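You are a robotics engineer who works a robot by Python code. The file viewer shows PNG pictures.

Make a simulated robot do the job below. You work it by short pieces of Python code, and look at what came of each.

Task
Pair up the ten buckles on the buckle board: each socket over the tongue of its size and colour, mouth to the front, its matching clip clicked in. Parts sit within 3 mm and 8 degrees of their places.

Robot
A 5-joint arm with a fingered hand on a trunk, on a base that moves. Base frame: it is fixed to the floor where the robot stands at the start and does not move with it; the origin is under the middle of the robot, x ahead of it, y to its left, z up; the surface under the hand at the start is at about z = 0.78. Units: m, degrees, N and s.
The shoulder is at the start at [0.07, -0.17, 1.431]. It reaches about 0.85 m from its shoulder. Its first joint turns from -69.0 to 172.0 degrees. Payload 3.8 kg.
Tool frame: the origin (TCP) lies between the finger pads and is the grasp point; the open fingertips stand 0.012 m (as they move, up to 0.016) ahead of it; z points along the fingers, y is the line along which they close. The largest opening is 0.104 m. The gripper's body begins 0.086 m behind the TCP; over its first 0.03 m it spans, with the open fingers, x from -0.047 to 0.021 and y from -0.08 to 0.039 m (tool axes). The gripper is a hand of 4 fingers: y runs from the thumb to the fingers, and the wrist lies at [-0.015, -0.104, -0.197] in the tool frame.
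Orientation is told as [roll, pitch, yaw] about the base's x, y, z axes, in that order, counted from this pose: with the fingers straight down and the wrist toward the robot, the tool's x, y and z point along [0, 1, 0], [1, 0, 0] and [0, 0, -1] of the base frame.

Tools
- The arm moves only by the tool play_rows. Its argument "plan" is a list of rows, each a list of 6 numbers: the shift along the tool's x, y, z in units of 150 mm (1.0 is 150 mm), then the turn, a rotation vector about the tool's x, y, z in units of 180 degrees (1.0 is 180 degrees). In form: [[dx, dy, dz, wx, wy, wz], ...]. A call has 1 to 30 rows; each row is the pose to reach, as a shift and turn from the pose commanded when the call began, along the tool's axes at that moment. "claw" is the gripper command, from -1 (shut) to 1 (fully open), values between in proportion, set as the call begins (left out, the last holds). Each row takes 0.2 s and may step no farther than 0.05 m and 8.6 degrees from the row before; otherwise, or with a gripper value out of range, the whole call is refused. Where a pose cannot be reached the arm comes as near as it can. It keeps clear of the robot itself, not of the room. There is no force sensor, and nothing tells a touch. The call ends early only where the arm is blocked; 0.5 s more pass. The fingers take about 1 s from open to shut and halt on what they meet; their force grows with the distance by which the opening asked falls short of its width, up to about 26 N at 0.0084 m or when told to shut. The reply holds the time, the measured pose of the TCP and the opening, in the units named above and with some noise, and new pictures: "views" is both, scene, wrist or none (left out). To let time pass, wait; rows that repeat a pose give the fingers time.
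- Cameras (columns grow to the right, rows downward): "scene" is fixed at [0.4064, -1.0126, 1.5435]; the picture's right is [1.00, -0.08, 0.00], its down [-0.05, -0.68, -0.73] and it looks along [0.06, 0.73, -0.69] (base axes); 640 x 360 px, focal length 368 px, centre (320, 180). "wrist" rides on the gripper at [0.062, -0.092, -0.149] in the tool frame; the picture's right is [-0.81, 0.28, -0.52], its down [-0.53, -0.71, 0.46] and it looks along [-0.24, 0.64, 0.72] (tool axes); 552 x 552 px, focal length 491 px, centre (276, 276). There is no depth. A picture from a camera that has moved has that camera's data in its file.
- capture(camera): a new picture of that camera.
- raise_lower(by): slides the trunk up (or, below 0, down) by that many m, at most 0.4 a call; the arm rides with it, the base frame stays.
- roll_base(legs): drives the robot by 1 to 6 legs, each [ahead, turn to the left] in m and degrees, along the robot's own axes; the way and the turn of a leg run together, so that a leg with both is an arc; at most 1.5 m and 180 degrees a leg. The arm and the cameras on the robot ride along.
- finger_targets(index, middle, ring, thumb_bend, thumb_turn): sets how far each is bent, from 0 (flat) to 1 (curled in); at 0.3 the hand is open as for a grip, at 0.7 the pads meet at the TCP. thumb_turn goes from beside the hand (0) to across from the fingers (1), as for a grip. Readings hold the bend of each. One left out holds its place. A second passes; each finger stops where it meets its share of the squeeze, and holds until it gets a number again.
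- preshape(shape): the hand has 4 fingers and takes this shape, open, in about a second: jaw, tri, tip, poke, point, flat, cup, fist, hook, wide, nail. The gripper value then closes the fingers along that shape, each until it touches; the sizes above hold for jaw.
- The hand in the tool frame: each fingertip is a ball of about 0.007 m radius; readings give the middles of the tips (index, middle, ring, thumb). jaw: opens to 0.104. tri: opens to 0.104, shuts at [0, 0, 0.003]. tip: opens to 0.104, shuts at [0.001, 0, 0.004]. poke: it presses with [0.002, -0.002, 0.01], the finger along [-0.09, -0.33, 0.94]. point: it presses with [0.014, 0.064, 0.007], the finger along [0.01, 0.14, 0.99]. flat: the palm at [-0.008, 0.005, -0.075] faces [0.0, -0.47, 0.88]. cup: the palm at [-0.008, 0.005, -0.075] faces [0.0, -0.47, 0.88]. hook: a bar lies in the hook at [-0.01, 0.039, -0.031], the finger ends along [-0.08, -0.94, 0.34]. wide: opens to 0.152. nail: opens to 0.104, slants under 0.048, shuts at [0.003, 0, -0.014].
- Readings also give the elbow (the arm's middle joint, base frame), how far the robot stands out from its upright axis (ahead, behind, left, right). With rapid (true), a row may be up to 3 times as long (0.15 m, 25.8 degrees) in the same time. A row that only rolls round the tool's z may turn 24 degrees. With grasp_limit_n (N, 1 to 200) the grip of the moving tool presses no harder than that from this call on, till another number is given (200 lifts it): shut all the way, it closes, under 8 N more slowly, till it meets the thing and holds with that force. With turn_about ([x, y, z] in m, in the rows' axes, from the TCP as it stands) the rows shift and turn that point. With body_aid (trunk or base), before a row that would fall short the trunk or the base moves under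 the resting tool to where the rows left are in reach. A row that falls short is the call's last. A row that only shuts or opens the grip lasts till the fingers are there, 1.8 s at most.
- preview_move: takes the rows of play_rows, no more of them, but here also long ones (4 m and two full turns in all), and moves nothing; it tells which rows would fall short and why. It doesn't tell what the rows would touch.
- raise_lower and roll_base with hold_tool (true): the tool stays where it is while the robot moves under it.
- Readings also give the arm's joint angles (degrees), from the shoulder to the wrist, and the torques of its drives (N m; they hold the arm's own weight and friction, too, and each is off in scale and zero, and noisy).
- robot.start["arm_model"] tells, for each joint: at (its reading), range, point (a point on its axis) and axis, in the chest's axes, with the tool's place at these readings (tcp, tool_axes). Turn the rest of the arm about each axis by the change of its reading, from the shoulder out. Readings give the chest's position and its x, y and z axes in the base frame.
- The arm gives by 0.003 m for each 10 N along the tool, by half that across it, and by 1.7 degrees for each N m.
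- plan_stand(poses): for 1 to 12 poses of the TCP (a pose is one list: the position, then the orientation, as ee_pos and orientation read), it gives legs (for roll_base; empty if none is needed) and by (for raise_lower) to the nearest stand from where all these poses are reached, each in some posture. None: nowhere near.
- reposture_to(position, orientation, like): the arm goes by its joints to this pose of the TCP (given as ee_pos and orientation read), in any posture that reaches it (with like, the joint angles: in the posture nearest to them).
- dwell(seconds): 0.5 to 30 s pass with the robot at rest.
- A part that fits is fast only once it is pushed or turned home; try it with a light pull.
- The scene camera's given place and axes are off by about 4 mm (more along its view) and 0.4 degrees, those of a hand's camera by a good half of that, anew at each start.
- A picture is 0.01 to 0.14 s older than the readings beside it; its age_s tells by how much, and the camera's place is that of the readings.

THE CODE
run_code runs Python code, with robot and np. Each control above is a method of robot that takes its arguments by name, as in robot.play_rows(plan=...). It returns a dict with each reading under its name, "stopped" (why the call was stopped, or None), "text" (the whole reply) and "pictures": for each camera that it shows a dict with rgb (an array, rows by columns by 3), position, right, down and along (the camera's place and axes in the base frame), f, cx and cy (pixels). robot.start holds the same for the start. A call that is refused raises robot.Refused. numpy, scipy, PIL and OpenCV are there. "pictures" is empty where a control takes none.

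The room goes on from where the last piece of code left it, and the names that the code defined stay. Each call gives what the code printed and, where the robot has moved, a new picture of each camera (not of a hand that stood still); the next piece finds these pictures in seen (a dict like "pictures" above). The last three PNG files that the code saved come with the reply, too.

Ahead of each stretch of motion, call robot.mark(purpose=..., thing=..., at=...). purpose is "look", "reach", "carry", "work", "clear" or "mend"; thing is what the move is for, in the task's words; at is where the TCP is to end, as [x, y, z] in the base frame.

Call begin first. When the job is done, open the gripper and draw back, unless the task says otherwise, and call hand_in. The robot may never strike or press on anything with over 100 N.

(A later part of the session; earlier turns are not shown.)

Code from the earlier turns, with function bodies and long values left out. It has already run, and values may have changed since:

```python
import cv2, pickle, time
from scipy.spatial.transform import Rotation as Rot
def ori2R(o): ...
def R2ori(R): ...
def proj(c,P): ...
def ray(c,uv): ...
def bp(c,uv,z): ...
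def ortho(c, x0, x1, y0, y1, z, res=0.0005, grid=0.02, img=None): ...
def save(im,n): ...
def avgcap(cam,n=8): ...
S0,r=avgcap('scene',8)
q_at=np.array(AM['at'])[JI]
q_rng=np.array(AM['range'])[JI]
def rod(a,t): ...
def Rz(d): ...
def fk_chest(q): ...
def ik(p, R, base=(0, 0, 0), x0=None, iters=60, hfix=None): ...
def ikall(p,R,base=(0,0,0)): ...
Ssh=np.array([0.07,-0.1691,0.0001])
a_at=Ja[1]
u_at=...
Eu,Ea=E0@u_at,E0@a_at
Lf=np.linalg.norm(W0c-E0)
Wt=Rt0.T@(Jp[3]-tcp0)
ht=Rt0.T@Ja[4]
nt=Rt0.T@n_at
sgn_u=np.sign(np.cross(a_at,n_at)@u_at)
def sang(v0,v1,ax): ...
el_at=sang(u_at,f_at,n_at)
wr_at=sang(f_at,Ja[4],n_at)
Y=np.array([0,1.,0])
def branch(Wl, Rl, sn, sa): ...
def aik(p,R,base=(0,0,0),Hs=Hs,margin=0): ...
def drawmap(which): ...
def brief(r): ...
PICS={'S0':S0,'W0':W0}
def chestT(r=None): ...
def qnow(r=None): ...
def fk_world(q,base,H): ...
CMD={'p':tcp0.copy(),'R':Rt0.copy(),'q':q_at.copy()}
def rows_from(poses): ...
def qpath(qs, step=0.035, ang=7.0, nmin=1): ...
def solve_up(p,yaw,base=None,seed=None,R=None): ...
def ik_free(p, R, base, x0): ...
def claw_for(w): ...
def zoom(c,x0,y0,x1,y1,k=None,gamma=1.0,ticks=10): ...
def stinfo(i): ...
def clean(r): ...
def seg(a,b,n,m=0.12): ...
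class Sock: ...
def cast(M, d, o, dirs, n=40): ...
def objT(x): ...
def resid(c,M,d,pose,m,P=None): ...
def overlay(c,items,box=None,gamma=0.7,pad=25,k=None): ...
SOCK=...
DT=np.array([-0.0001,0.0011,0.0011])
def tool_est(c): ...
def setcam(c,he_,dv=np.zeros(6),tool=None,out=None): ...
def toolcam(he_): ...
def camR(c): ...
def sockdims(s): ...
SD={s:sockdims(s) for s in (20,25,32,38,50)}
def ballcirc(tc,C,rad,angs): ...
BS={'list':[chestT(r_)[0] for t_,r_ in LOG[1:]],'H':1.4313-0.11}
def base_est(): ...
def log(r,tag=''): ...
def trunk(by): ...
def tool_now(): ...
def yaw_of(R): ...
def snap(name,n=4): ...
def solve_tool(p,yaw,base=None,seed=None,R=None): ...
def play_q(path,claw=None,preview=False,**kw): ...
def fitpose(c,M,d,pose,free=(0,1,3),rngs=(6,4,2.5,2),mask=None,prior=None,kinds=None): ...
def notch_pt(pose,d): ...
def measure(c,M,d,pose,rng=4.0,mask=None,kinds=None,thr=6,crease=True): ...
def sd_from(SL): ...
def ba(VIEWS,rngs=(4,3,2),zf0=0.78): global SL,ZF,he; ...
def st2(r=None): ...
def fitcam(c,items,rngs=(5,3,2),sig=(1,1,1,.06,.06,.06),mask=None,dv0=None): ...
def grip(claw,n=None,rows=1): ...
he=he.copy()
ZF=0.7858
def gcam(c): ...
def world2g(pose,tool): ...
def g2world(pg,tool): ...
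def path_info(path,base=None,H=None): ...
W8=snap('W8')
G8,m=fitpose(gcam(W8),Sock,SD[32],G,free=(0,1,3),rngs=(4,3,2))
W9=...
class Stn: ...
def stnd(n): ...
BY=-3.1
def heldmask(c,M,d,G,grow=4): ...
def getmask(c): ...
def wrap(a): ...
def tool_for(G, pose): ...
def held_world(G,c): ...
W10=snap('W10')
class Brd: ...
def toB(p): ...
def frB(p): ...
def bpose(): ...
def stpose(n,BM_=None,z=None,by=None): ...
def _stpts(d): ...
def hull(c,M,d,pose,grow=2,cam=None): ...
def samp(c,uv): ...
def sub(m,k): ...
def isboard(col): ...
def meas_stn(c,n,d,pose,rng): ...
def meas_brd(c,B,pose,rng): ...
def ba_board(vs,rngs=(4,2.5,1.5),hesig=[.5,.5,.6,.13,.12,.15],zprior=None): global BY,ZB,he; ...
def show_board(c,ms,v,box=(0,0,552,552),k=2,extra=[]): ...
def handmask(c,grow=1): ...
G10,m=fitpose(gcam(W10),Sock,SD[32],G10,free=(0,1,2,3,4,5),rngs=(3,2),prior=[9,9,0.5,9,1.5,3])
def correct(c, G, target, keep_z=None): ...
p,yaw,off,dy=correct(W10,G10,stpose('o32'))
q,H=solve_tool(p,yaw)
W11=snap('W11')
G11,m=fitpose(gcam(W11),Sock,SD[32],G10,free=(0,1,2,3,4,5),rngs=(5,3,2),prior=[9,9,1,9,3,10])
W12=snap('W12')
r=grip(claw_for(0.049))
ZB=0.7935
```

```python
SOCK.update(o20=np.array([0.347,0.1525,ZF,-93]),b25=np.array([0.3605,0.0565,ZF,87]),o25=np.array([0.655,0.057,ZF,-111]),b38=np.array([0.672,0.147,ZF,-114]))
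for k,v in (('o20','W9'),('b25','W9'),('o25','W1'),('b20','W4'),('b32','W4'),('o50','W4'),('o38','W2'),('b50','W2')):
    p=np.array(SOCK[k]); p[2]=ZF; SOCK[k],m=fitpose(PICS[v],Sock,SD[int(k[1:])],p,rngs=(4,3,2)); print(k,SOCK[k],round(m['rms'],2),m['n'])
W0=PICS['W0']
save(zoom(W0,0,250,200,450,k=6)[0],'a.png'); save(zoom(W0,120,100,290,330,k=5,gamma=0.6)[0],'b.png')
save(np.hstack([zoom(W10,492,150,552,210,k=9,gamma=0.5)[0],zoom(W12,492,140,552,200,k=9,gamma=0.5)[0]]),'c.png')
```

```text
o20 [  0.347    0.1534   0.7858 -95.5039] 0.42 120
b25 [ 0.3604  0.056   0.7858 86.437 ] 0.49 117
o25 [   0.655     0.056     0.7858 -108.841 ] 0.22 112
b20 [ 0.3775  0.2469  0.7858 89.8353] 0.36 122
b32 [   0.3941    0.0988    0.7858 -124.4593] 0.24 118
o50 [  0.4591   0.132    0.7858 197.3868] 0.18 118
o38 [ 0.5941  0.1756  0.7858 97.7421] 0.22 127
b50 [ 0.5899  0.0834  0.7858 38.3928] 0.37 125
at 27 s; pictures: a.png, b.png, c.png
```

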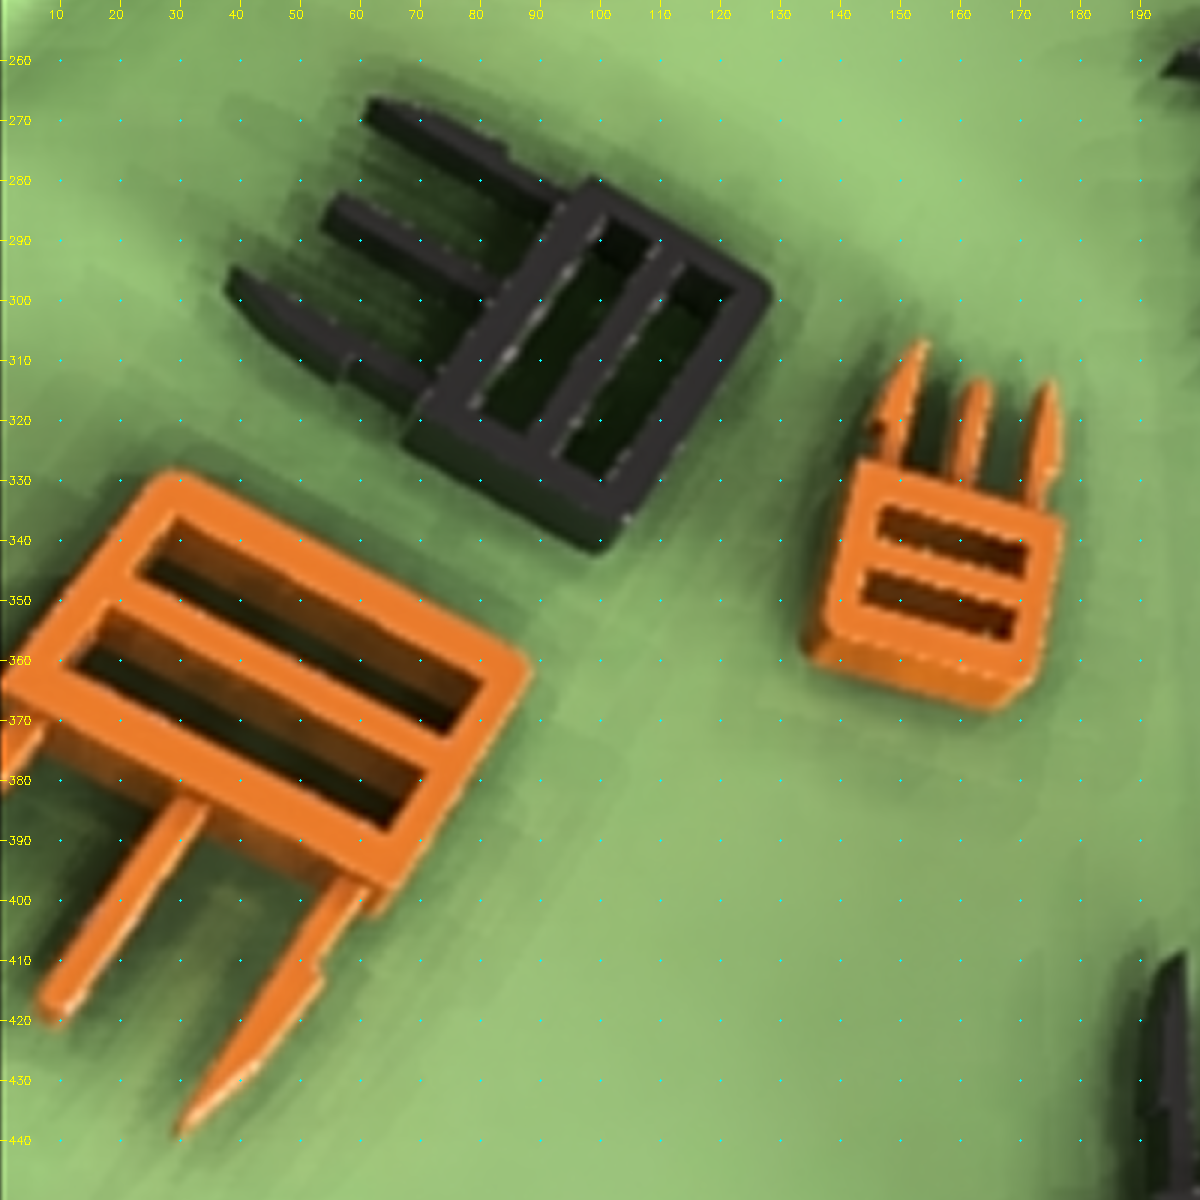

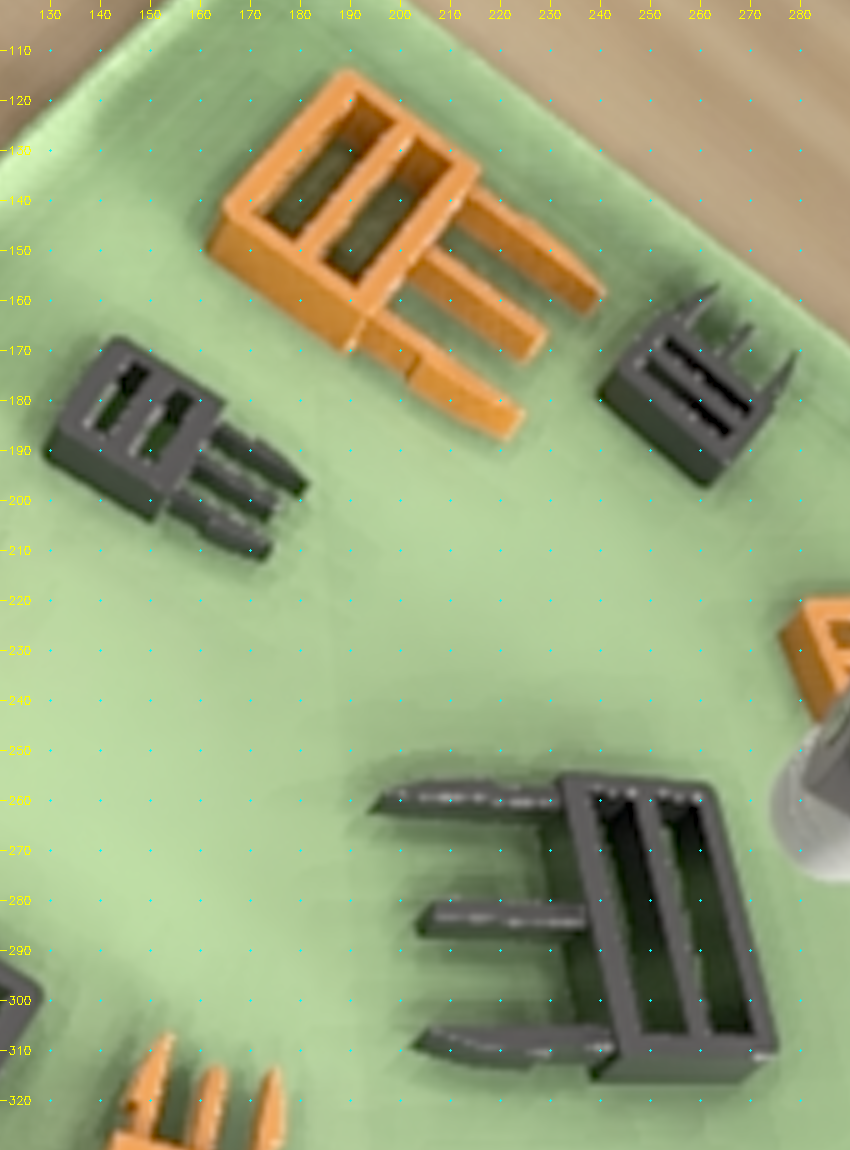

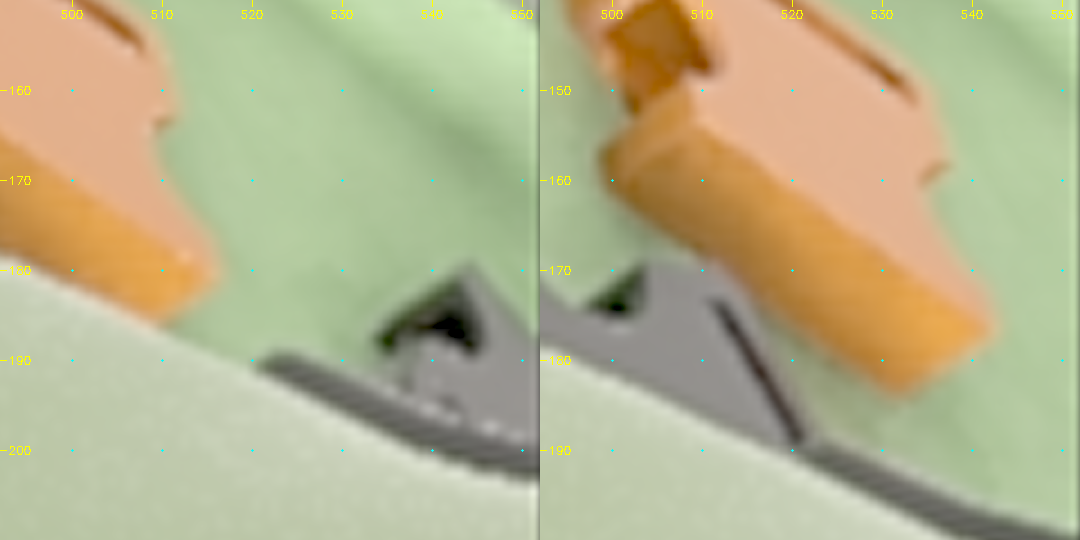

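```python
class Clip:
    keys=['W','Lb','H','ws','b0','b1','bm','Lp','Lc','yi','wp','wc','zp','xb','hb']
    @staticmethod
    def slots(d):
        s=(d['Lb']-d['b0']-d['b1']-d['bm'])/2
        return [(-d['b0']-s,-d['b0']),(-d['Lb']+d['b1'],-d['Lb']+d['b1']+s)]
    @staticmethod
    def yout(d,x):
        # outer line of a side prong
        yi=d['W']/2-d['yi']; u=np.clip((x-d['xb'])/(d['Lp']-d['xb']),0,1)
        return np.where(x<d['xb'],yi+d['wp'],yi+0.0006+(d['wp']+d['hb']-0.0006)*(1-u**1.8))
    @staticmethod
    def pts(d):
        W,Lb,H=d['W'],d['Lb'],d['H']; P=[];T=[];K=[]
        def add(pt,k): P.append(pt[0]);T.append(pt[1]);K.extend([k]*len(pt[0]))
        for z in (H,0):
            add(seg([0,-W/2,z],[0,W/2,z],14,0.06),0); add(seg([-Lb,-W/2,z],[-Lb,W/2,z],14,0.11),0)
            for s_ in (1,-1): add(seg([-Lb,s_*W/2,z],[0,s_*W/2,z],10,0.12),0)
        hs=W/2-d['ws']
        for a,b in Clip.slots(d):
            for x in (a,b): add(seg([x,-hs,H],[x,hs,H],10,0.1),1)
            for s_ in (1,-1): add(seg([a,s_*hs,H],[b,s_*hs,H],3,0.3),1)
        yi=W/2-d['yi']
        for z in (d['zp'],H-d['zp']):
            add(seg([d['Lc'],-d['wc']/2,z],[d['Lc'],d['wc']/2,z],1,0.5),2)
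            for s_ in (1,-1):
                add(seg([0,s_*d['wc']/2,z],[d['Lc'],s_*d['wc']/2,z],7,0.15),2); add(seg([0,s_*yi,z],[d['Lp'],s_*yi,z],8,0.12),2)
                add(seg([0,s_*(yi+d['wp']),z],[d['xb'],s_*(yi+d['wp']),z],2,0.35),2)
                x=d['xb']+(d['Lp']-d['xb'])*np.linspace(0.12,0.9,7); y=Clip.yout(d,x); dy=(Clip.yout(d,x+1e-5)-y)/1e-5; t=np.stack([1+0*x,s_*dy,0*x],1)
                add((np.stack([x,s_*y,z+0*x],1),t/np.linalg.norm(t,axis=1)[:,None]),2)
        for s_ in (1,-1): add(seg([d['Lp'],s_*(yi+0.0003),d['zp']],[d['Lp'],s_*(yi+0.0003),H-d['zp']],2,0.33),2)
        return np.vstack(P),np.vstack(T),np.array(K)
    @staticmethod
    def inside(P,d):
        x,y,z=P[...,0],np.abs(P[...,1]),P[...,2]
        m=(x>-d['Lb'])&(x<0)&(y<d['W']/2)&(z>=-1e-6)&(z<=d['H']+1e-6)
        for a,b in Clip.slots(d): m&=~((x>a)&(x<b)&(y<d['W']/2-d['ws']))
        pz=(z>d['zp'])&(z<d['H']-d['zp'])&(x>=0)
        m|=pz&(x<d['Lc'])&(y<d['wc']/2); m|=pz&(x<d['Lp'])&(y>d['W']/2-d['yi'])&(y<Clip.yout(d,x))
        return m
def clipdims(s):
    k=s/1000
    return dict(W=k+0.008,Lb=0.014+0.39*k,H=SD[s]['H'],ws=0.004,b0=0.0042,b1=0.0042,bm=0.004,Lp=0.008+0.56*k,Lc=0.006+0.48*k,yi=0.0055,wp=0.003,wc=0.0035,zp=0.0018,xb=0.003+0.17*k,hb=0.0015)
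CD={s:clipdims(s) for s in (20,25,32,38,50)}
setcam(W0,he,W0['dv'])
save(ortho(W0,0.32,0.72,-0.68,-0.40,ZF+0.011,res=0.00033,grid=0.02),'a.png')
save(ortho(S0,0.32,0.72,-0.68,-0.40,ZF+0.011,res=0.00033,grid=0.02),'b.png')
```

```text
at 27 s; pictures: a.png, b.png
```

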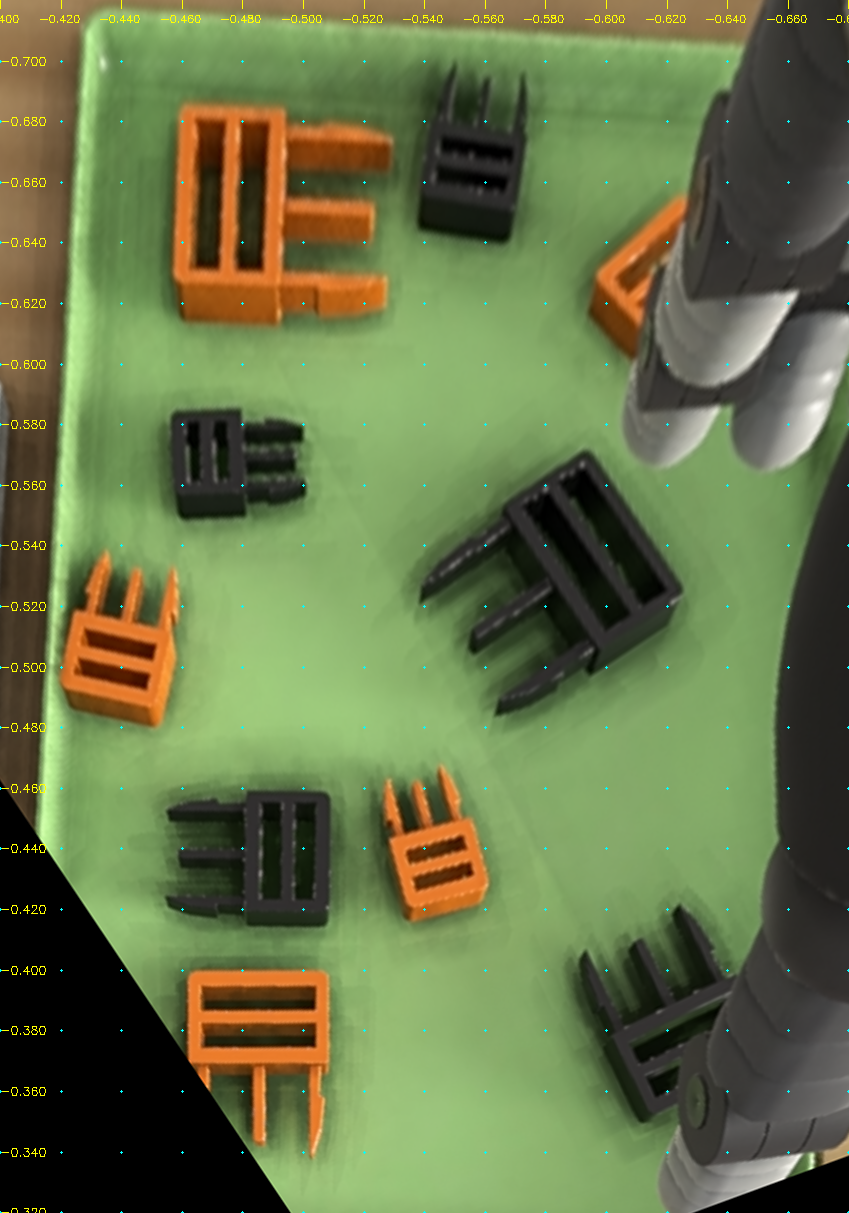

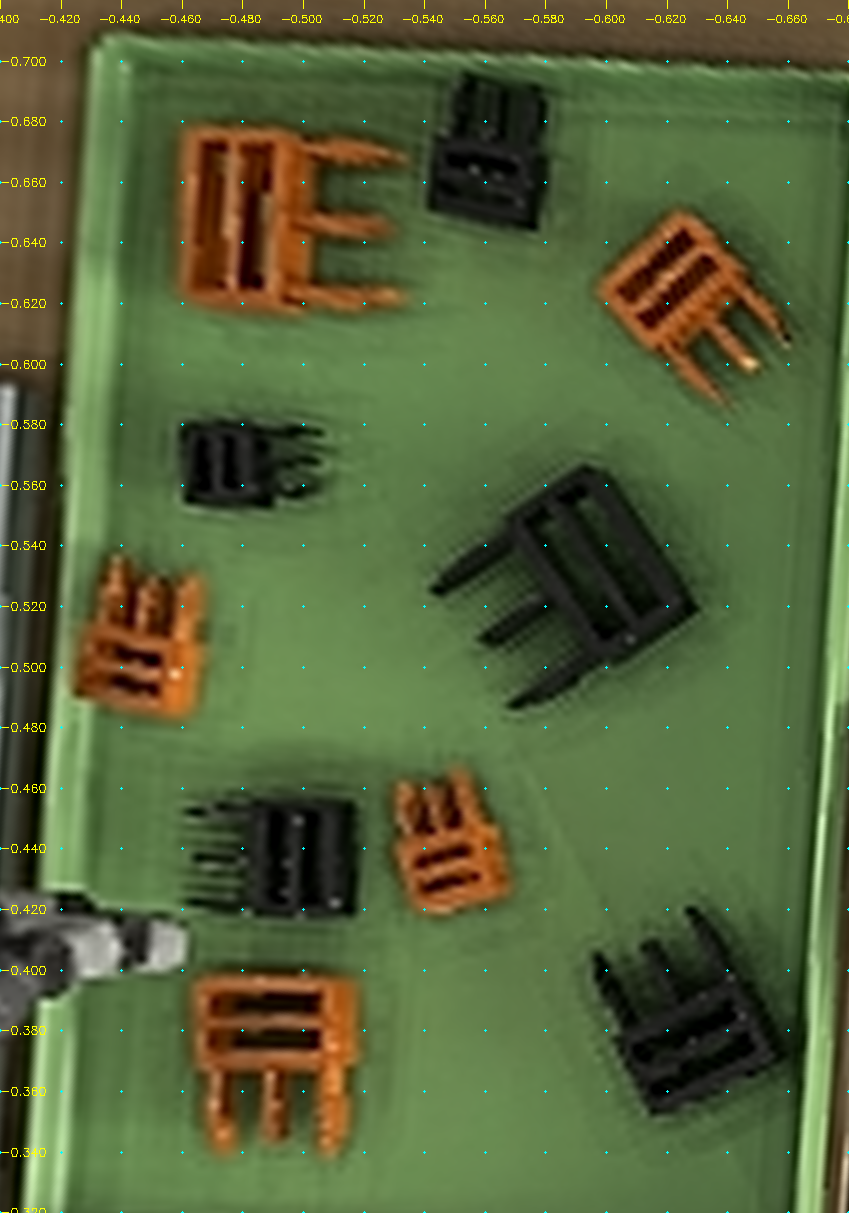

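```python
CLIP={'o50':[0.656,-0.494,-91],'b25':[0.678,-0.558,-5],'b20':[0.571,-0.480,-88],'b50':[0.526,-0.582,146],'o25':[0.514,-0.441,-13],'b32':[0.439,-0.481,90],'o20':[0.447,-0.542,14],'o38':[0.370,-0.485,180],'b38':[0.389,-0.622,26],'o32':[0.621,-0.623,-138]}
for k,v in CLIP.items():
    p=np.array([v[0],v[1],ZF,v[2]]); CLIP[k]=p
    if k!='o32':
        CLIP[k],m=fitpose(W0,Clip,CD[int(k[1:])],p,rngs=(3,2)); print(k,CLIP[k],round(m['rms'],2),m['n'])
save(overlay(W0,[(Clip,CD[int(k[1:])],CLIP[k],None) for k in CLIP],box=(0,100,320,510),k=3),'a.png')

def branchv(Wl,Rl,sn,sa):
    # Wl (N,M,3), Rl (N,3,3)
    h=(Rl@ht)[:,None,:]+0*Wl; ntl=(Rl@nt)[:,None,:]+0*Wl
    n=np.cross(Wl,h); n=sn*n/np.linalg.norm(n,axis=-1,keepdims=True)
    a=np.cross(n,Y); a=sa*a/np.linalg.norm(a,axis=-1,keepdims=True)
    u=sgn_u*np.cross(a,n); E=Eu*u+Ea*a; f=Wl-E; L=np.linalg.norm(f,axis=-1); f=f/L[...,None]
    q=np.stack([q_at[0]+sang(a_at,a,-Y),q_at[1]+sang(-Y,u,a)-sang(-Y,u_at,a_at),q_at[2]+sang(u,f,n)-el_at,q_at[3]+sang(f,h,n)-wr_at,q_at[4]+sang(n,ntl,h)],-1)
    return L-Lf,(q+180)%360-180,E
def RzV(d):
    t=np.radians(d); R=np.zeros((len(d),3,3)); R[:,0,0]=R[:,1,1]=np.cos(t); R[:,1,0]=np.sin(t); R[:,0,1]=-np.sin(t); R[:,2,2]=1; return R
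QM=np.array([3,5,12,5,5]); YWALL=0.295
HPTS=np.array([[-0.01,-0.02,-0.09,0.05],[-0.012,0.035,-0.055,0.035],[0.062,-0.092,-0.149,0.03],[0,0.04,0,0.012],[0,-0.045,0,0.012],[-0.015,-0.104,-0.197,0.055]])
def base_ok(B):
    Bb=B[...,:2]@Rz(BY)[:2,:2]; return (Bb[...,0]<-0.022)&(Bb[...,1]<-0.012)&(Bb[...,1]>-1.05)
def reachv(p,yaw,B,lift=0.045,Hg=np.arange(0.98,1.47,0.02),R=None):
    # for bases B (N,3): rows (index, q5, H, slope) of upright solutions
    R=ori2R([0,0,yaw]) if R is None else R; yb=Rz(BY)[:,1]
    if ((np.asarray(p)+HPTS[:,:3]@R.T)@yb+HPTS[:,3]).max()>YWALL: return np.zeros((0,8))
    Rb=RzV(B[:,2]); Ww=np.asarray(p)+R@Wt
    W=np.einsum('nji,nj->ni',Rb,Ww-np.c_[B[:,:2],np.zeros(len(B))])-Ssh
    keep=np.where((np.hypot(W[:,0],W[:,1])<0.62)&(W[:,1]<0.0))[0]; out=[]
    if len(keep)==0: return np.zeros((0,8))
    Rl=np.einsum('nji,jk->nik',Rb[keep],R); Wl=W[keep][:,None,:]-Hg[None,:,None]*np.array([0,0,1.])
    for sn in (1,-1):
        for sa in (1,-1):
            res,q,E=branchv(Wl,Rl,sn,sa)
            i,j=np.where((res[:,:-1]*res[:,1:]<=0)&(np.abs(q[:,1:]-q[:,:-1]).max(-1)<25))
            t=(res[i,j]/(res[i,j]-res[i,j+1]))[:,None]; qq=q[i,j]*(1-t)+q[i,j+1]*t; H=Hg[j]+t[:,0]*(Hg[1]-Hg[0]); sl=np.abs(res[i,j]-res[i,j+1])/(Hg[1]-Hg[0])
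            Ew=np.einsum('nij,nj->ni',Rb[keep[i]],E[i,j]+Ssh)+np.c_[B[keep[i],:2],H]
            ok=np.all((qq>q_rng[:,0]+QM)&(qq<q_rng[:,1]-QM),1)&(H+lift<1.486)&(Ew@yb+0.07<YWALL)&(Ew[:,2]>0.95)&(sl>0.3)
            out.append(np.c_[keep[i],qq,H,sl][ok])
    return np.vstack(out)
rng_=np.random.default_rng(0)
Bs=np.c_[rng_.uniform(-0.3,0.0,30000),rng_.uniform(-1.05,0.0,30000),rng_.uniform(-30,150,30000)]; Bs=Bs[base_ok(Bs)]
def sock_grasp(pose,s,cfg):
    d=SD[s]; t,R=objT(pose); gx=-(d['Lf']-d['Lr'])/2+0.002
    return t+R@np.array([gx,0,0.0115]), wrap(pose[3]+{'N':90,'F':-90,'L':0,'M':180}[cfg])
def clip_grasp(pose,s,cfg):
    d=CD[s]; t,R=objT(pose)
    return t+R@np.array([-d['Lb']/2,0,0.0115]), wrap(pose[3]+{'N':90,'F':-90}[cfg])
def clip_home(n,back=0.0):
    p=stpose(n); p[:3]+=Rz(BY)@np.array([-SD[int(n[1:])]['Lf']-back,0,0]); return p
def summ(S):
    if len(S)==0: return '   none'
    B=Bs[S[:,0].astype(int)]; return '%4d hd %4.0f..%4.0f y %.2f..%.2f'%(len(S),B[:,2].min(),B[:,2].max(),B[:,1].min(),B[:,1].max())
t0=time.time()
for n in SOCK:
    if n=='o32': continue
    for cfg in 'NFLM':
        p,yw=sock_grasp(SOCK[n],int(n[1:]),cfg); a=reachv(p,yw,Bs); p2,yw2=sock_grasp(stpose(n),int(n[1:]),cfg); b=reachv(p2,yw2,Bs) if len(a) else []
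        print('sock',n,cfg,'%5.0f'%yw,summ(a),' | ',summ(b))
for n in CLIP:
    for cfg in 'NF':
        p,yw=clip_grasp(CLIP[n],int(n[1:]),cfg); a=reachv(p,yw,Bs); p2,yw2=clip_grasp(clip_home(n),int(n[1:]),cfg); b=reachv(p2,yw2,Bs) if len(a) else []
        print('clip',n,cfg,'%5.0f'%yw,summ(a),' | ',summ(b))
print(time.time()-t0)
```

```text
o50 [  0.6532  -0.4921   0.7858 -92.444 ] 0.57 164
b25 [ 0.6783 -0.5581  0.7858 -8.9737] 0.42 187
b20 [  0.5727  -0.4793   0.7858 -87.8348] 0.78 141
b50 [  0.525   -0.5825   0.7858 144.6784] 0.88 121
o25 [  0.5146  -0.4403   0.7858 -12.8191] 0.52 171
b32 [ 0.4394 -0.4818  0.7858 89.4245] 0.68 178
o20 [ 0.4465 -0.5425  0.7858 14.5062] 0.54 171
o38 [  0.3701  -0.4852   0.7858 180.0514] 0.45 178
b38 [ 0.3886 -0.622   0.7858 26.7528] 0.42 130
sock o50 N   -73    none  |     none
sock o50 F   107 2220 hd   49.. 148 y -0.48..-0.00  |   591 hd   20..  89 y -0.78..-0.00
sock o50 L  -163    none  |     none
sock o50 M    17 1091 hd   32.. 148 y -0.52..-0.00  |   126 hd   56.. 104 y -0.83..-0.50
sock b32 N   -34  739 hd   58.. 119 y -0.51..-0.00  |  3317 hd   14.. 136 y -0.91..-0.01
sock b32 F   146 1438 hd   49.. 149 y -0.49..-0.00  |   461 hd   24..  85 y -0.64..-0.00
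sock b32 L  -124    9 hd   50..  57 y -0.08..-0.00  |  1869 hd   -2.. 136 y -0.90..-0.00
sock b32 M    56 2452 hd   41.. 150 y -0.58..-0.00  |     none
sock o38 N  -172    none  |     none
sock o38 F     8  413 hd   43.. 143 y -0.38..-0.01  |   364 hd   29..  84 y -0.61..-0.00
sock o38 L    98  680 hd   55.. 127 y -0.34..-0.00  |  1536 hd   -0.. 150 y -0.83..-0.00
sock o38 M   -82    none  |     none
sock b50 N   128  500 hd   50.. 116 y -0.35..-0.01  |  2835 hd   25.. 138 y -0.71..-0.00
sock b50 F   -52  316 hd   58.. 100 y -0.37..-0.00  |   211 hd   42..  81 y -0.45..-0.01
sock b50 L    38 1414 hd   41.. 147 y -0.43..-0.00  |  1277 hd    9.. 147 y -0.70..-0.00
sock b50 M  -142    none  |     none
sock b20 N   180    none  |     none
sock b20 F    -0    none  |     none
sock b20 L    90    none  |     none
sock b20 M   -90    none  |     none
sock o20 N    -6 1239 hd   58.. 137 y -0.55..-0.00  |  5745 hd   16.. 149 y -0.84..-0.00
sock o20 F   174  427 hd   56.. 136 y -0.43..-0.01  |   312 hd   43..  87 y -0.56..-0.00
sock o20 L   -96    none  |     none
sock o20 M    84 3910 hd   46.. 150 y -0.57..-0.00  |   109 hd   55.. 105 y -0.63..-0.28
sock b25 N   176  288 hd   55.. 121 y -0.53..-0.09  |  6639 hd    4.. 150 y -0.97..-0.00
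sock b25 F    -4 1771 hd   44.. 142 y -0.65..-0.00  |   485 hd   30..  92 y -0.69..-0.00
sock b25 L    86 4754 hd   34.. 150 y -0.70..-0.00  |  2337 hd   -2.. 136 y -0.92..-0.00
sock b25 M   -94  184 hd   57..  88 y -0.40..-0.00  |    97 hd   58.. 106 y -0.76..-0.44
sock o25 N   -19  322 hd   49..  92 y -0.34..-0.01  |  2313 hd   29.. 137 y -0.63..-0.00
sock o25 F   161    none  |     none
sock o25 L  -109    none  |     none
sock o25 M    71  865 hd   42.. 127 y -0.42..-0.00  |     none
sock b38 N   -24    none  |     none
sock b38 F   156    none  |     none
sock b38 L  -114    none  |     none
sock b38 M    66  540 hd   55.. 123 y -0.33..-0.01  |   110 hd   55.. 111 y -0.58..-0.22
clip o50 N    -2  834 hd    4.. 127 y -0.90..-0.01  |  7118 hd   -2.. 150 y -1.04..-0.00
clip o50 F   178    none  |     none
clip b25 N    81  478 hd   40.. 103 y -0.94..-0.34  |  6862 hd    3.. 150 y -0.99..-0.00
clip b25 F   -99   47 hd   37..  69 y -0.64..-0.17  |   458 hd   29..  88 y -0.70..-0.00
clip b20 N     2 2356 hd   -0.. 144 y -1.01..-0.00  |  3748 hd   17.. 144 y -0.82..-0.00
clip b20 F  -178    none  |     none
clip b50 N  -125  144 hd   22..  58 y -0.78..-0.07  |  3884 hd   21.. 144 y -0.77..-0.00
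clip b50 F    55 4878 hd    7.. 149 y -1.05..-0.10  |   251 hd   41..  86 y -0.51..-0.00
clip o25 N    77 5341 hd    7.. 148 y -1.05..-0.01  |  2984 hd   28.. 143 y -0.66..-0.00
clip o25 F  -103  485 hd   14..  79 y -0.77..-0.01  |   198 hd   49..  86 y -0.42..-0.01
clip b32 N   179   37 hd   -0..  95 y -0.93..-0.06  |  4364 hd   11.. 143 y -0.96..-0.01
clip b32 F    -1 4234 hd  -13.. 141 y -1.04..-0.00  |   541 hd   21..  84 y -0.70..-0.00
clip o20 N   105 4375 hd    2.. 149 y -1.05..-0.10  |  5945 hd   14.. 150 y -0.85..-0.00
clip o20 F   -75 1338 hd   -2.. 103 y -1.04..-0.01  |   286 hd   43..  90 y -0.55..-0.00
clip o38 N   -90  937 hd    3..  90 y -0.94..-0.00  |  4390 hd   12.. 145 y -0.87..-0.00
clip o38 F    90 6510 hd   -6.. 150 y -1.05..-0.01  |   430 hd   28..  86 y -0.64..-0.00
clip b38 N   117 3394 hd   -3.. 149 y -1.05..-0.19  |  5522 hd   24.. 150 y -0.79..-0.00
clip b38 F   -63 1985 hd  -24..  96 y -1.04..-0.00  |   229 hd   48..  90 y -0.50..-0.00
clip o32 N   -48  641 hd    3..  92 y -0.95..-0.10  |  6467 hd    6.. 150 y -0.91..-0.00
clip o32 F   132   29 hd   46..  88 y -0.80..-0.51  |   369 hd   36..  90 y -0.61..-0.00
126.93885326385498
at 27 s; pictures: a.png
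```

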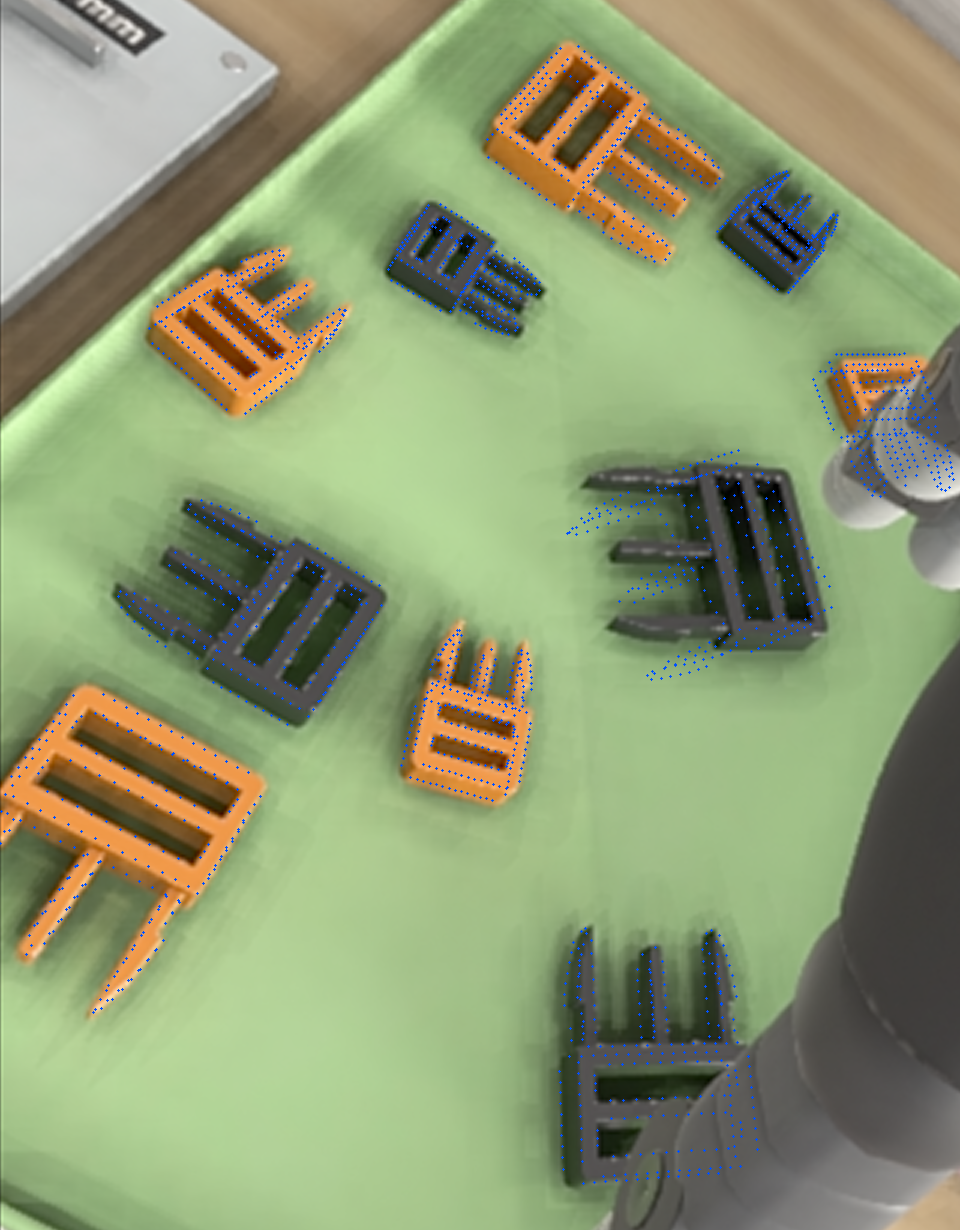

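```python
CLIP['b50'],m=fitpose(W0,Clip,CD[50],[0.526,-0.582,ZF,124],rngs=(4,3,2)); print(CLIP['b50'],m['rms'])
CLIP['o32']=np.array([0.622,-0.625,ZF,-138])
TIPC=np.array([0,0,0.0038]); HP=0.0071
def Ry_(b): return Rot.from_rotvec([0,np.radians(b),0]).as_matrix()
CFG={'N':90,'F':-90,'L':0,'M':180}
def grasp_pose(pose,gx,cfg,beta=0,gy=0,hp=HP):
    t,Ro=objT(pose[:4]); R=ori2R([0,0,pose[3]+CFG[cfg]])@Ry_(beta)
    return t+Ro@np.array([gx,gy,hp])-R@TIPC,R
def sock_gx(s): d=SD[s]; return -(d['Lf']-d['Lr'])/2+0.002
def leg_end(b,d,th):
    b=np.asarray(b,float); hd=np.radians(b[...,2]+th/2); ch=d*np.sinc(np.radians(th)/2/np.pi)
    return np.stack([b[...,0]+ch*np.cos(hd),b[...,1]+ch*np.sin(hd),b[...,2]+th+0*ch],-1)
def legcost(d,th): return np.where((np.abs(d)<1e-6)&(np.abs(th)<1e-6),0,1.0+np.abs(d)/0.14+np.abs(th)/28)
def biarc(b0,b1):
    # b0 (3,), b1 (N,3) -> cost, d1,t1,d2,t2
    t1=np.arange(-70,70.1,2.5)[None,:]; D=(b1[:,2]-b0[2])[:,None]; t2=D-t1
    a1=np.radians(b0[2]+t1/2)+0*D; a2=np.radians(b0[2]+t1+t2/2); dx=(b1[:,0]-b0[0])[:,None]; dy=(b1[:,1]-b0[1])[:,None]
    det=np.sin(a2-a1); det=np.where(np.abs(det)<1e-3,1e-3,det)
    d1=(dx*np.sin(a2)-dy*np.cos(a2))/det/np.sinc(np.radians(t1)/2/np.pi); d2=(dy*np.cos(a1)-dx*np.sin(a1))/det/np.sinc(np.radians(t2)/2/np.pi)
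    c=legcost(d1,t1)+legcost(d2,t2)
    for f in (0.5,1.0): c=c+1e3*~base_ok(leg_end(b0,d1*f,t1*f+0*d1))
    c=c+1e3*~base_ok(leg_end(leg_end(b0,d1,t1+0*d1),d2/2,t2/2))
    j=c.argmin(1); i=np.arange(len(j)); return c[i,j],d1[i,j],t1[0,j],d2[i,j],t2[i,j]
def sens(q,base):
    pc,Rc,pts,axs=fk_chest(q); J=np.zeros((6,6)); J[:3,:5]=np.cross(axs,pc-pts).T; J[3:,:5]=axs.T; J[2,5]=1
    Ji=np.linalg.inv(J); Rb=Rz(base[2]); g=Rb@Ji[5,:3]
    return g[:2],Ji[5,5]*np.pi/180,np.abs(Ji[:5,:2]).max()
def body_pts(q,base,H):
    pc,Rc,pts,_=fk_chest(q); Rb=Rz(base[2]); o=np.array([base[0],base[1],H])
    P=np.vstack([pc+HPTS[:,:3]@Rc.T,pts[2],(pts[2]+pts[3])/2,pc+Rc@[0.035,0,0.004],pc+Rc@[-0.035,0,0.004]]); rad=np.r_[HPTS[:,3],0.07,0.055,0.01,0.01]
    return P@Rb.T+o,rad
def clear_of(states):
    # states: (q,base); gives worst wall reach and lowest point at H=0
    yb=Rz(BY)[:,1]; w=-9; lo=9
    for q,b in states:
        P,rad=body_pts(q,b,0); w=max(w,(P@yb+rad).max()); lo=min(lo,(P[:,2]-rad).min())
    return w,lo
def base_states(b0,legs,n=8):
    out=[np.array(b0)]; b=np.array(b0)
    for d,th in legs:
        out+=[leg_end(b,d*f,th*f) for f in np.linspace(0,1,n+1)[1:]]; b=out[-1]
    return out
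ZSAFE=0.820
def route(q0,b0,q1,legs):
    bs=base_states(b0,legs); qs=[q0+(q1-q0)*t for t in np.linspace(0,1,13)]; best=None
    w0=max(clear_of([(q0,b0)])[0],clear_of([(q1,bs[-1])])[0],YWALL-0.004)+0.001
    if not all(base_ok(np.array(bs[1:]))) if legs else False: return None
    for order in ('base','arm'):
        st=[(q0,b) for b in bs]+[(q,bs[-1]) for q in qs] if order=='base' else [(q,b0) for q in qs]+[(q1,b) for b in bs]
        w,lo=clear_of(st)
        if w<=w0 and ZSAFE-lo<=1.487: return order,ZSAFE-lo,w
    return None
_SC={}
def stands(goal,stroke=None,B=None,lift=0.03):
    key=None
    if B is None:
        key=(tuple(np.round(goal[0],3)),tuple(np.round(goal[1].ravel(),2)),None if stroke is None else tuple(np.round(stroke,3)),lift); B=Bs
        if key in _SC: return _SC[key]
    S=reachv(goal[0],0,B,lift=lift,R=goal[1])
    if stroke is not None and len(S):
        S2=reachv(goal[0]+stroke,0,B[S[:,0].astype(int)],lift=lift,R=goal[1]); keep=np.zeros(len(S),bool)
        for r_ in S2:
            i=int(r_[0])
            if np.abs(r_[1:6]-S[i,1:6]).max()<25 and abs(r_[6]-S[i,6])<0.004: keep[i]=True
        S=S[keep]
    if key: _SC[key]=S
    return S
def quality(q,b):
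    g,gy,gq=sens(q,b); mar=np.minimum(q-q_rng[:,0],q_rng[:,1]-q).min()
    return 0.6*max(0,np.linalg.norm(g)-0.8)+120*max(0,abs(gy)-0.004)+0.12*max(0,gq-7)+0.15*max(0,10-mar)
def armcost(q0,H0,q1,H1): return np.abs(q1-q0).max(-1)/45+np.abs(H1-H0)/0.09
def cost_to(b,q,H,S,nmax=500):
    if len(S)==0: return 1e3
    S=S[:nmax]; c=biarc(b,Bs[S[:,0].astype(int)])[0]+armcost(q,H,S[:,1:6],S[:,6])
    return c.min()
def plan_move(goal,nxt=None,stroke=None,nstroke=None,start=None,lift=0.03,verbose=True,ntop=60):
    b0,q0,H0=start or (base_est(),CMD['q'].copy(),BS['H'])
    g=(goal[0]-goal[1]@DT,goal[1])
    d,th=[a.ravel() for a in np.meshgrid(np.r_[np.arange(-0.9,0.91,0.015)],np.arange(-90,90.1,2.5))]; d=np.round(d,4)
    B1=leg_end(b0,d,th); ok=(base_ok(B1)&base_ok(leg_end(b0,d/2,th/2)))|((d==0)&(th==0)); B1,d,th=B1[ok],d[ok],th[ok]
    C=[]
    for r_ in stands(g,stroke,B1,lift):
        i=int(r_[0]); C.append((float(legcost(d[i],th[i]))+armcost(q0,H0,r_[1:6],r_[6]),[] if (d[i]==0 and th[i]==0) else [[d[i],th[i]]],B1[i],r_[1:6],r_[6]))
    S=stands(g,stroke,None,lift)
    if len(S):
        Bq=Bs[S[:,0].astype(int)]; c,d1,t1,d2,t2=biarc(b0,Bq); c=c+armcost(q0,H0,S[:,1:6],S[:,6])
        for i in np.argsort(c)[:300]:
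            if c[i]<100: C.append((c[i],[[d1[i],t1[i]],[d2[i],t2[i]]],Bq[i],S[i,1:6],S[i,6]))
    C.sort(key=lambda t:t[0]); C=C[:150]+C[150:900:4]
    Sn=stands(nxt,nstroke) if nxt is not None else None; D=[]
    for c,legs,b,q,H in C:
        c2=c+quality(q,b)
        if Sn is not None: c2+=0.9*cost_to(b,q,H,Sn,300)
        D.append((c2,c,legs,b,q,H))
    D.sort(key=lambda t:t[0]); out=[]
    for c2,c,legs,b,q,H in D[:400]:
        rt=route(q0,b0,q,legs)
        if rt is None: continue
        extra=max(0,rt[1]-max(H0,H)-0.04)*2/0.09
        out.append(dict(cost=c2+extra,c=c,legs=[[float(x) for x in l] for l in legs],base=b,q=q,H=H,order=rt[0],Hc=rt[1],wall=rt[2],goal=goal))
        if len(out)>=12: break
    if not out: return None
    P=min(out,key=lambda o:o['cost'])
    if verbose: print('cost %.1f (%.1f)'%(P['cost'],P['c']),'legs',np.round(P['legs'],3).tolist(),'base',P['base'],'q',np.round(P['q'],1),'H %.3f Hc %.3f'%(P['H'],P['Hc']),P['order'],'wall %.3f'%P['wall'],'sens',[np.round(x,3) for x in sens(P['q'],P['base'])])
    return P
t0=time.time()
for n,opts in {'b20':[('F',15),('F',25),('F',35),('N',-25),('N',-35)],'b38':[('N',15),('N',25),('N',35),('F',-15),('F',-25),('F',25)],'o50':[('F',-15),('F',15),('F',25),('N',25)],'o38':[('F',15),('F',25),('F',-15),('N',-25)],'o25':[('N',15),('N',-15)]}.items():
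    s=int(n[1:])
    for cfg,b in opts:
        a=stands(grasp_pose(SOCK[n],sock_gx(s),cfg,b)); bb=stands(grasp_pose(stpose(n),sock_gx(s),cfg,b)) if len(a) else []
        print(n,cfg,b,summ(a),' | ',summ(bb))
print(time.time()-t0)
```

```text
[  0.5284  -0.5818   0.7858 123.9178] 0.5287149781190748
b20 F 15    none  |     none
b20 F 25 1460 hd   41.. 147 y -0.55..-0.00  |   860 hd   37.. 104 y -0.63..-0.00
b20 F 35 1176 hd   43.. 150 y -0.57..-0.00  |   752 hd   38.. 114 y -0.68..-0.00
b20 N -25 1486 hd   62.. 147 y -0.41..-0.00  |  4825 hd   14.. 149 y -0.81..-0.00
b20 N -35 1871 hd   60.. 140 y -0.43..-0.00  |  4484 hd   12.. 149 y -0.82..-0.00
b38 N 15  260 hd   53..  96 y -0.33..-0.00  |  4358 hd   25.. 149 y -0.72..-0.00
b38 N 25  384 hd   49.. 133 y -0.37..-0.01  |  3390 hd   28.. 146 y -0.69..-0.00
b38 N 35  561 hd   36.. 139 y -0.42..-0.00  |  2591 hd   29.. 139 y -0.66..-0.00
b38 F -15    none  |     none
b38 F -25    7 hd   72..  89 y -0.08..-0.01  |    64 hd   44..  61 y -0.28..-0.00
b38 F 25    none  |     none
o50 F -15 3093 hd   44.. 150 y -0.56..-0.00  |   419 hd   24..  70 y -0.60..-0.00
o50 F 15 1364 hd   52.. 142 y -0.42..-0.00  |  1070 hd   20.. 104 y -0.83..-0.00
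o50 F 25  877 hd   57.. 138 y -0.38..-0.00  |  1002 hd   20.. 110 y -0.82..-0.00
o50 N 25  587 hd   66.. 116 y -0.42..-0.00  |  3906 hd    4.. 147 y -0.96..-0.00
o38 F 15  538 hd   30.. 144 y -0.41..-0.00  |   704 hd   28..  94 y -0.65..-0.00
o38 F 25  883 hd   38.. 150 y -0.42..-0.00  |  1075 hd   29.. 104 y -0.70..-0.00
o38 F -15    none  |     none
o38 N -25   17 hd   64..  90 y -0.14..-0.02  |  5273 hd   10.. 149 y -0.88..-0.00
o25 N 15  441 hd   38.. 120 y -0.46..-0.00  |  1258 hd   35.. 126 y -0.55..-0.01
o25 N -15  200 hd   57..  97 y -0.30..-0.00  |  3513 hd   28.. 146 y -0.67..-0.00
31.033909559249878
at 27 s; pictures: none, as the robot has not moved
```

```python
tc=toolcam(he)
def on_x(uv,x):
    d=ray(tc,np.array(uv,float)); t=(x-tc['position'][0])/d[...,0]; return (tc['position']+d*t[...,None])*1000
def sideview(c,x,res=0.0002):
    ys=np.arange(-0.075,0.075,res); zs=np.arange(-0.075,0.02,res); Z,Yy=np.meshgrid(zs,ys,indexing='ij')
    uv=proj(tc,np.stack([x+0*Z,Yy,Z],-1)).astype(np.float32)-0.5
    im=np.ascontiguousarray(np.clip(cv2.remap(c['rgb'],uv[...,0],uv[...,1],cv2.INTER_CUBIC),0,255).astype(np.uint8))
    for z in np.arange(-0.07,0.02,0.01):
        cv2.putText(im,'%d'%round(z*1e3),(2,int((z+0.075)/res)+4),0,0.4,(255,255,0),1)
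        for y in np.arange(-0.07,0.071,0.01): cv2.circle(im,(int((y+0.075)/res),int((z+0.075)/res)),1,(0,255,255),-1)
    for y in np.arange(-0.07,0.071,0.01): cv2.putText(im,'%d'%round(y*1e3),(int((y+0.075)/res)-10,12),0,0.4,(255,255,0),1)
    return im
save(np.vstack([sideview(PICS['W4'],0.0075),sideview(PICS['W10'],0.0075)]),'a.png')
# rims, in board axes
def orthoB(c,x0,x1,y0,y1,z,res=0.0004,grid=0.02):
    Rb=Rz(-BY); cc=dict(c); cc.update(position=Rb@c['position'],right=Rb@c['right'],down=Rb@c['down'],along=Rb@c['along']); return ortho(cc,x0,x1,y0,y1,z,res,grid)
save(np.vstack([orthoB(W9,0.27,0.40,-0.01,0.31,z,0.0003,0.01) for z in (ZF,0.803)]),'b.png')
save(np.vstack([orthoB(PICS['W4'],0.33,0.5,-0.01,0.31,z,0.0003,0.01) for z in (ZF,0.803)]),'c.png')
```

```text
at 27 s; pictures: a.png, b.png, c.png
```

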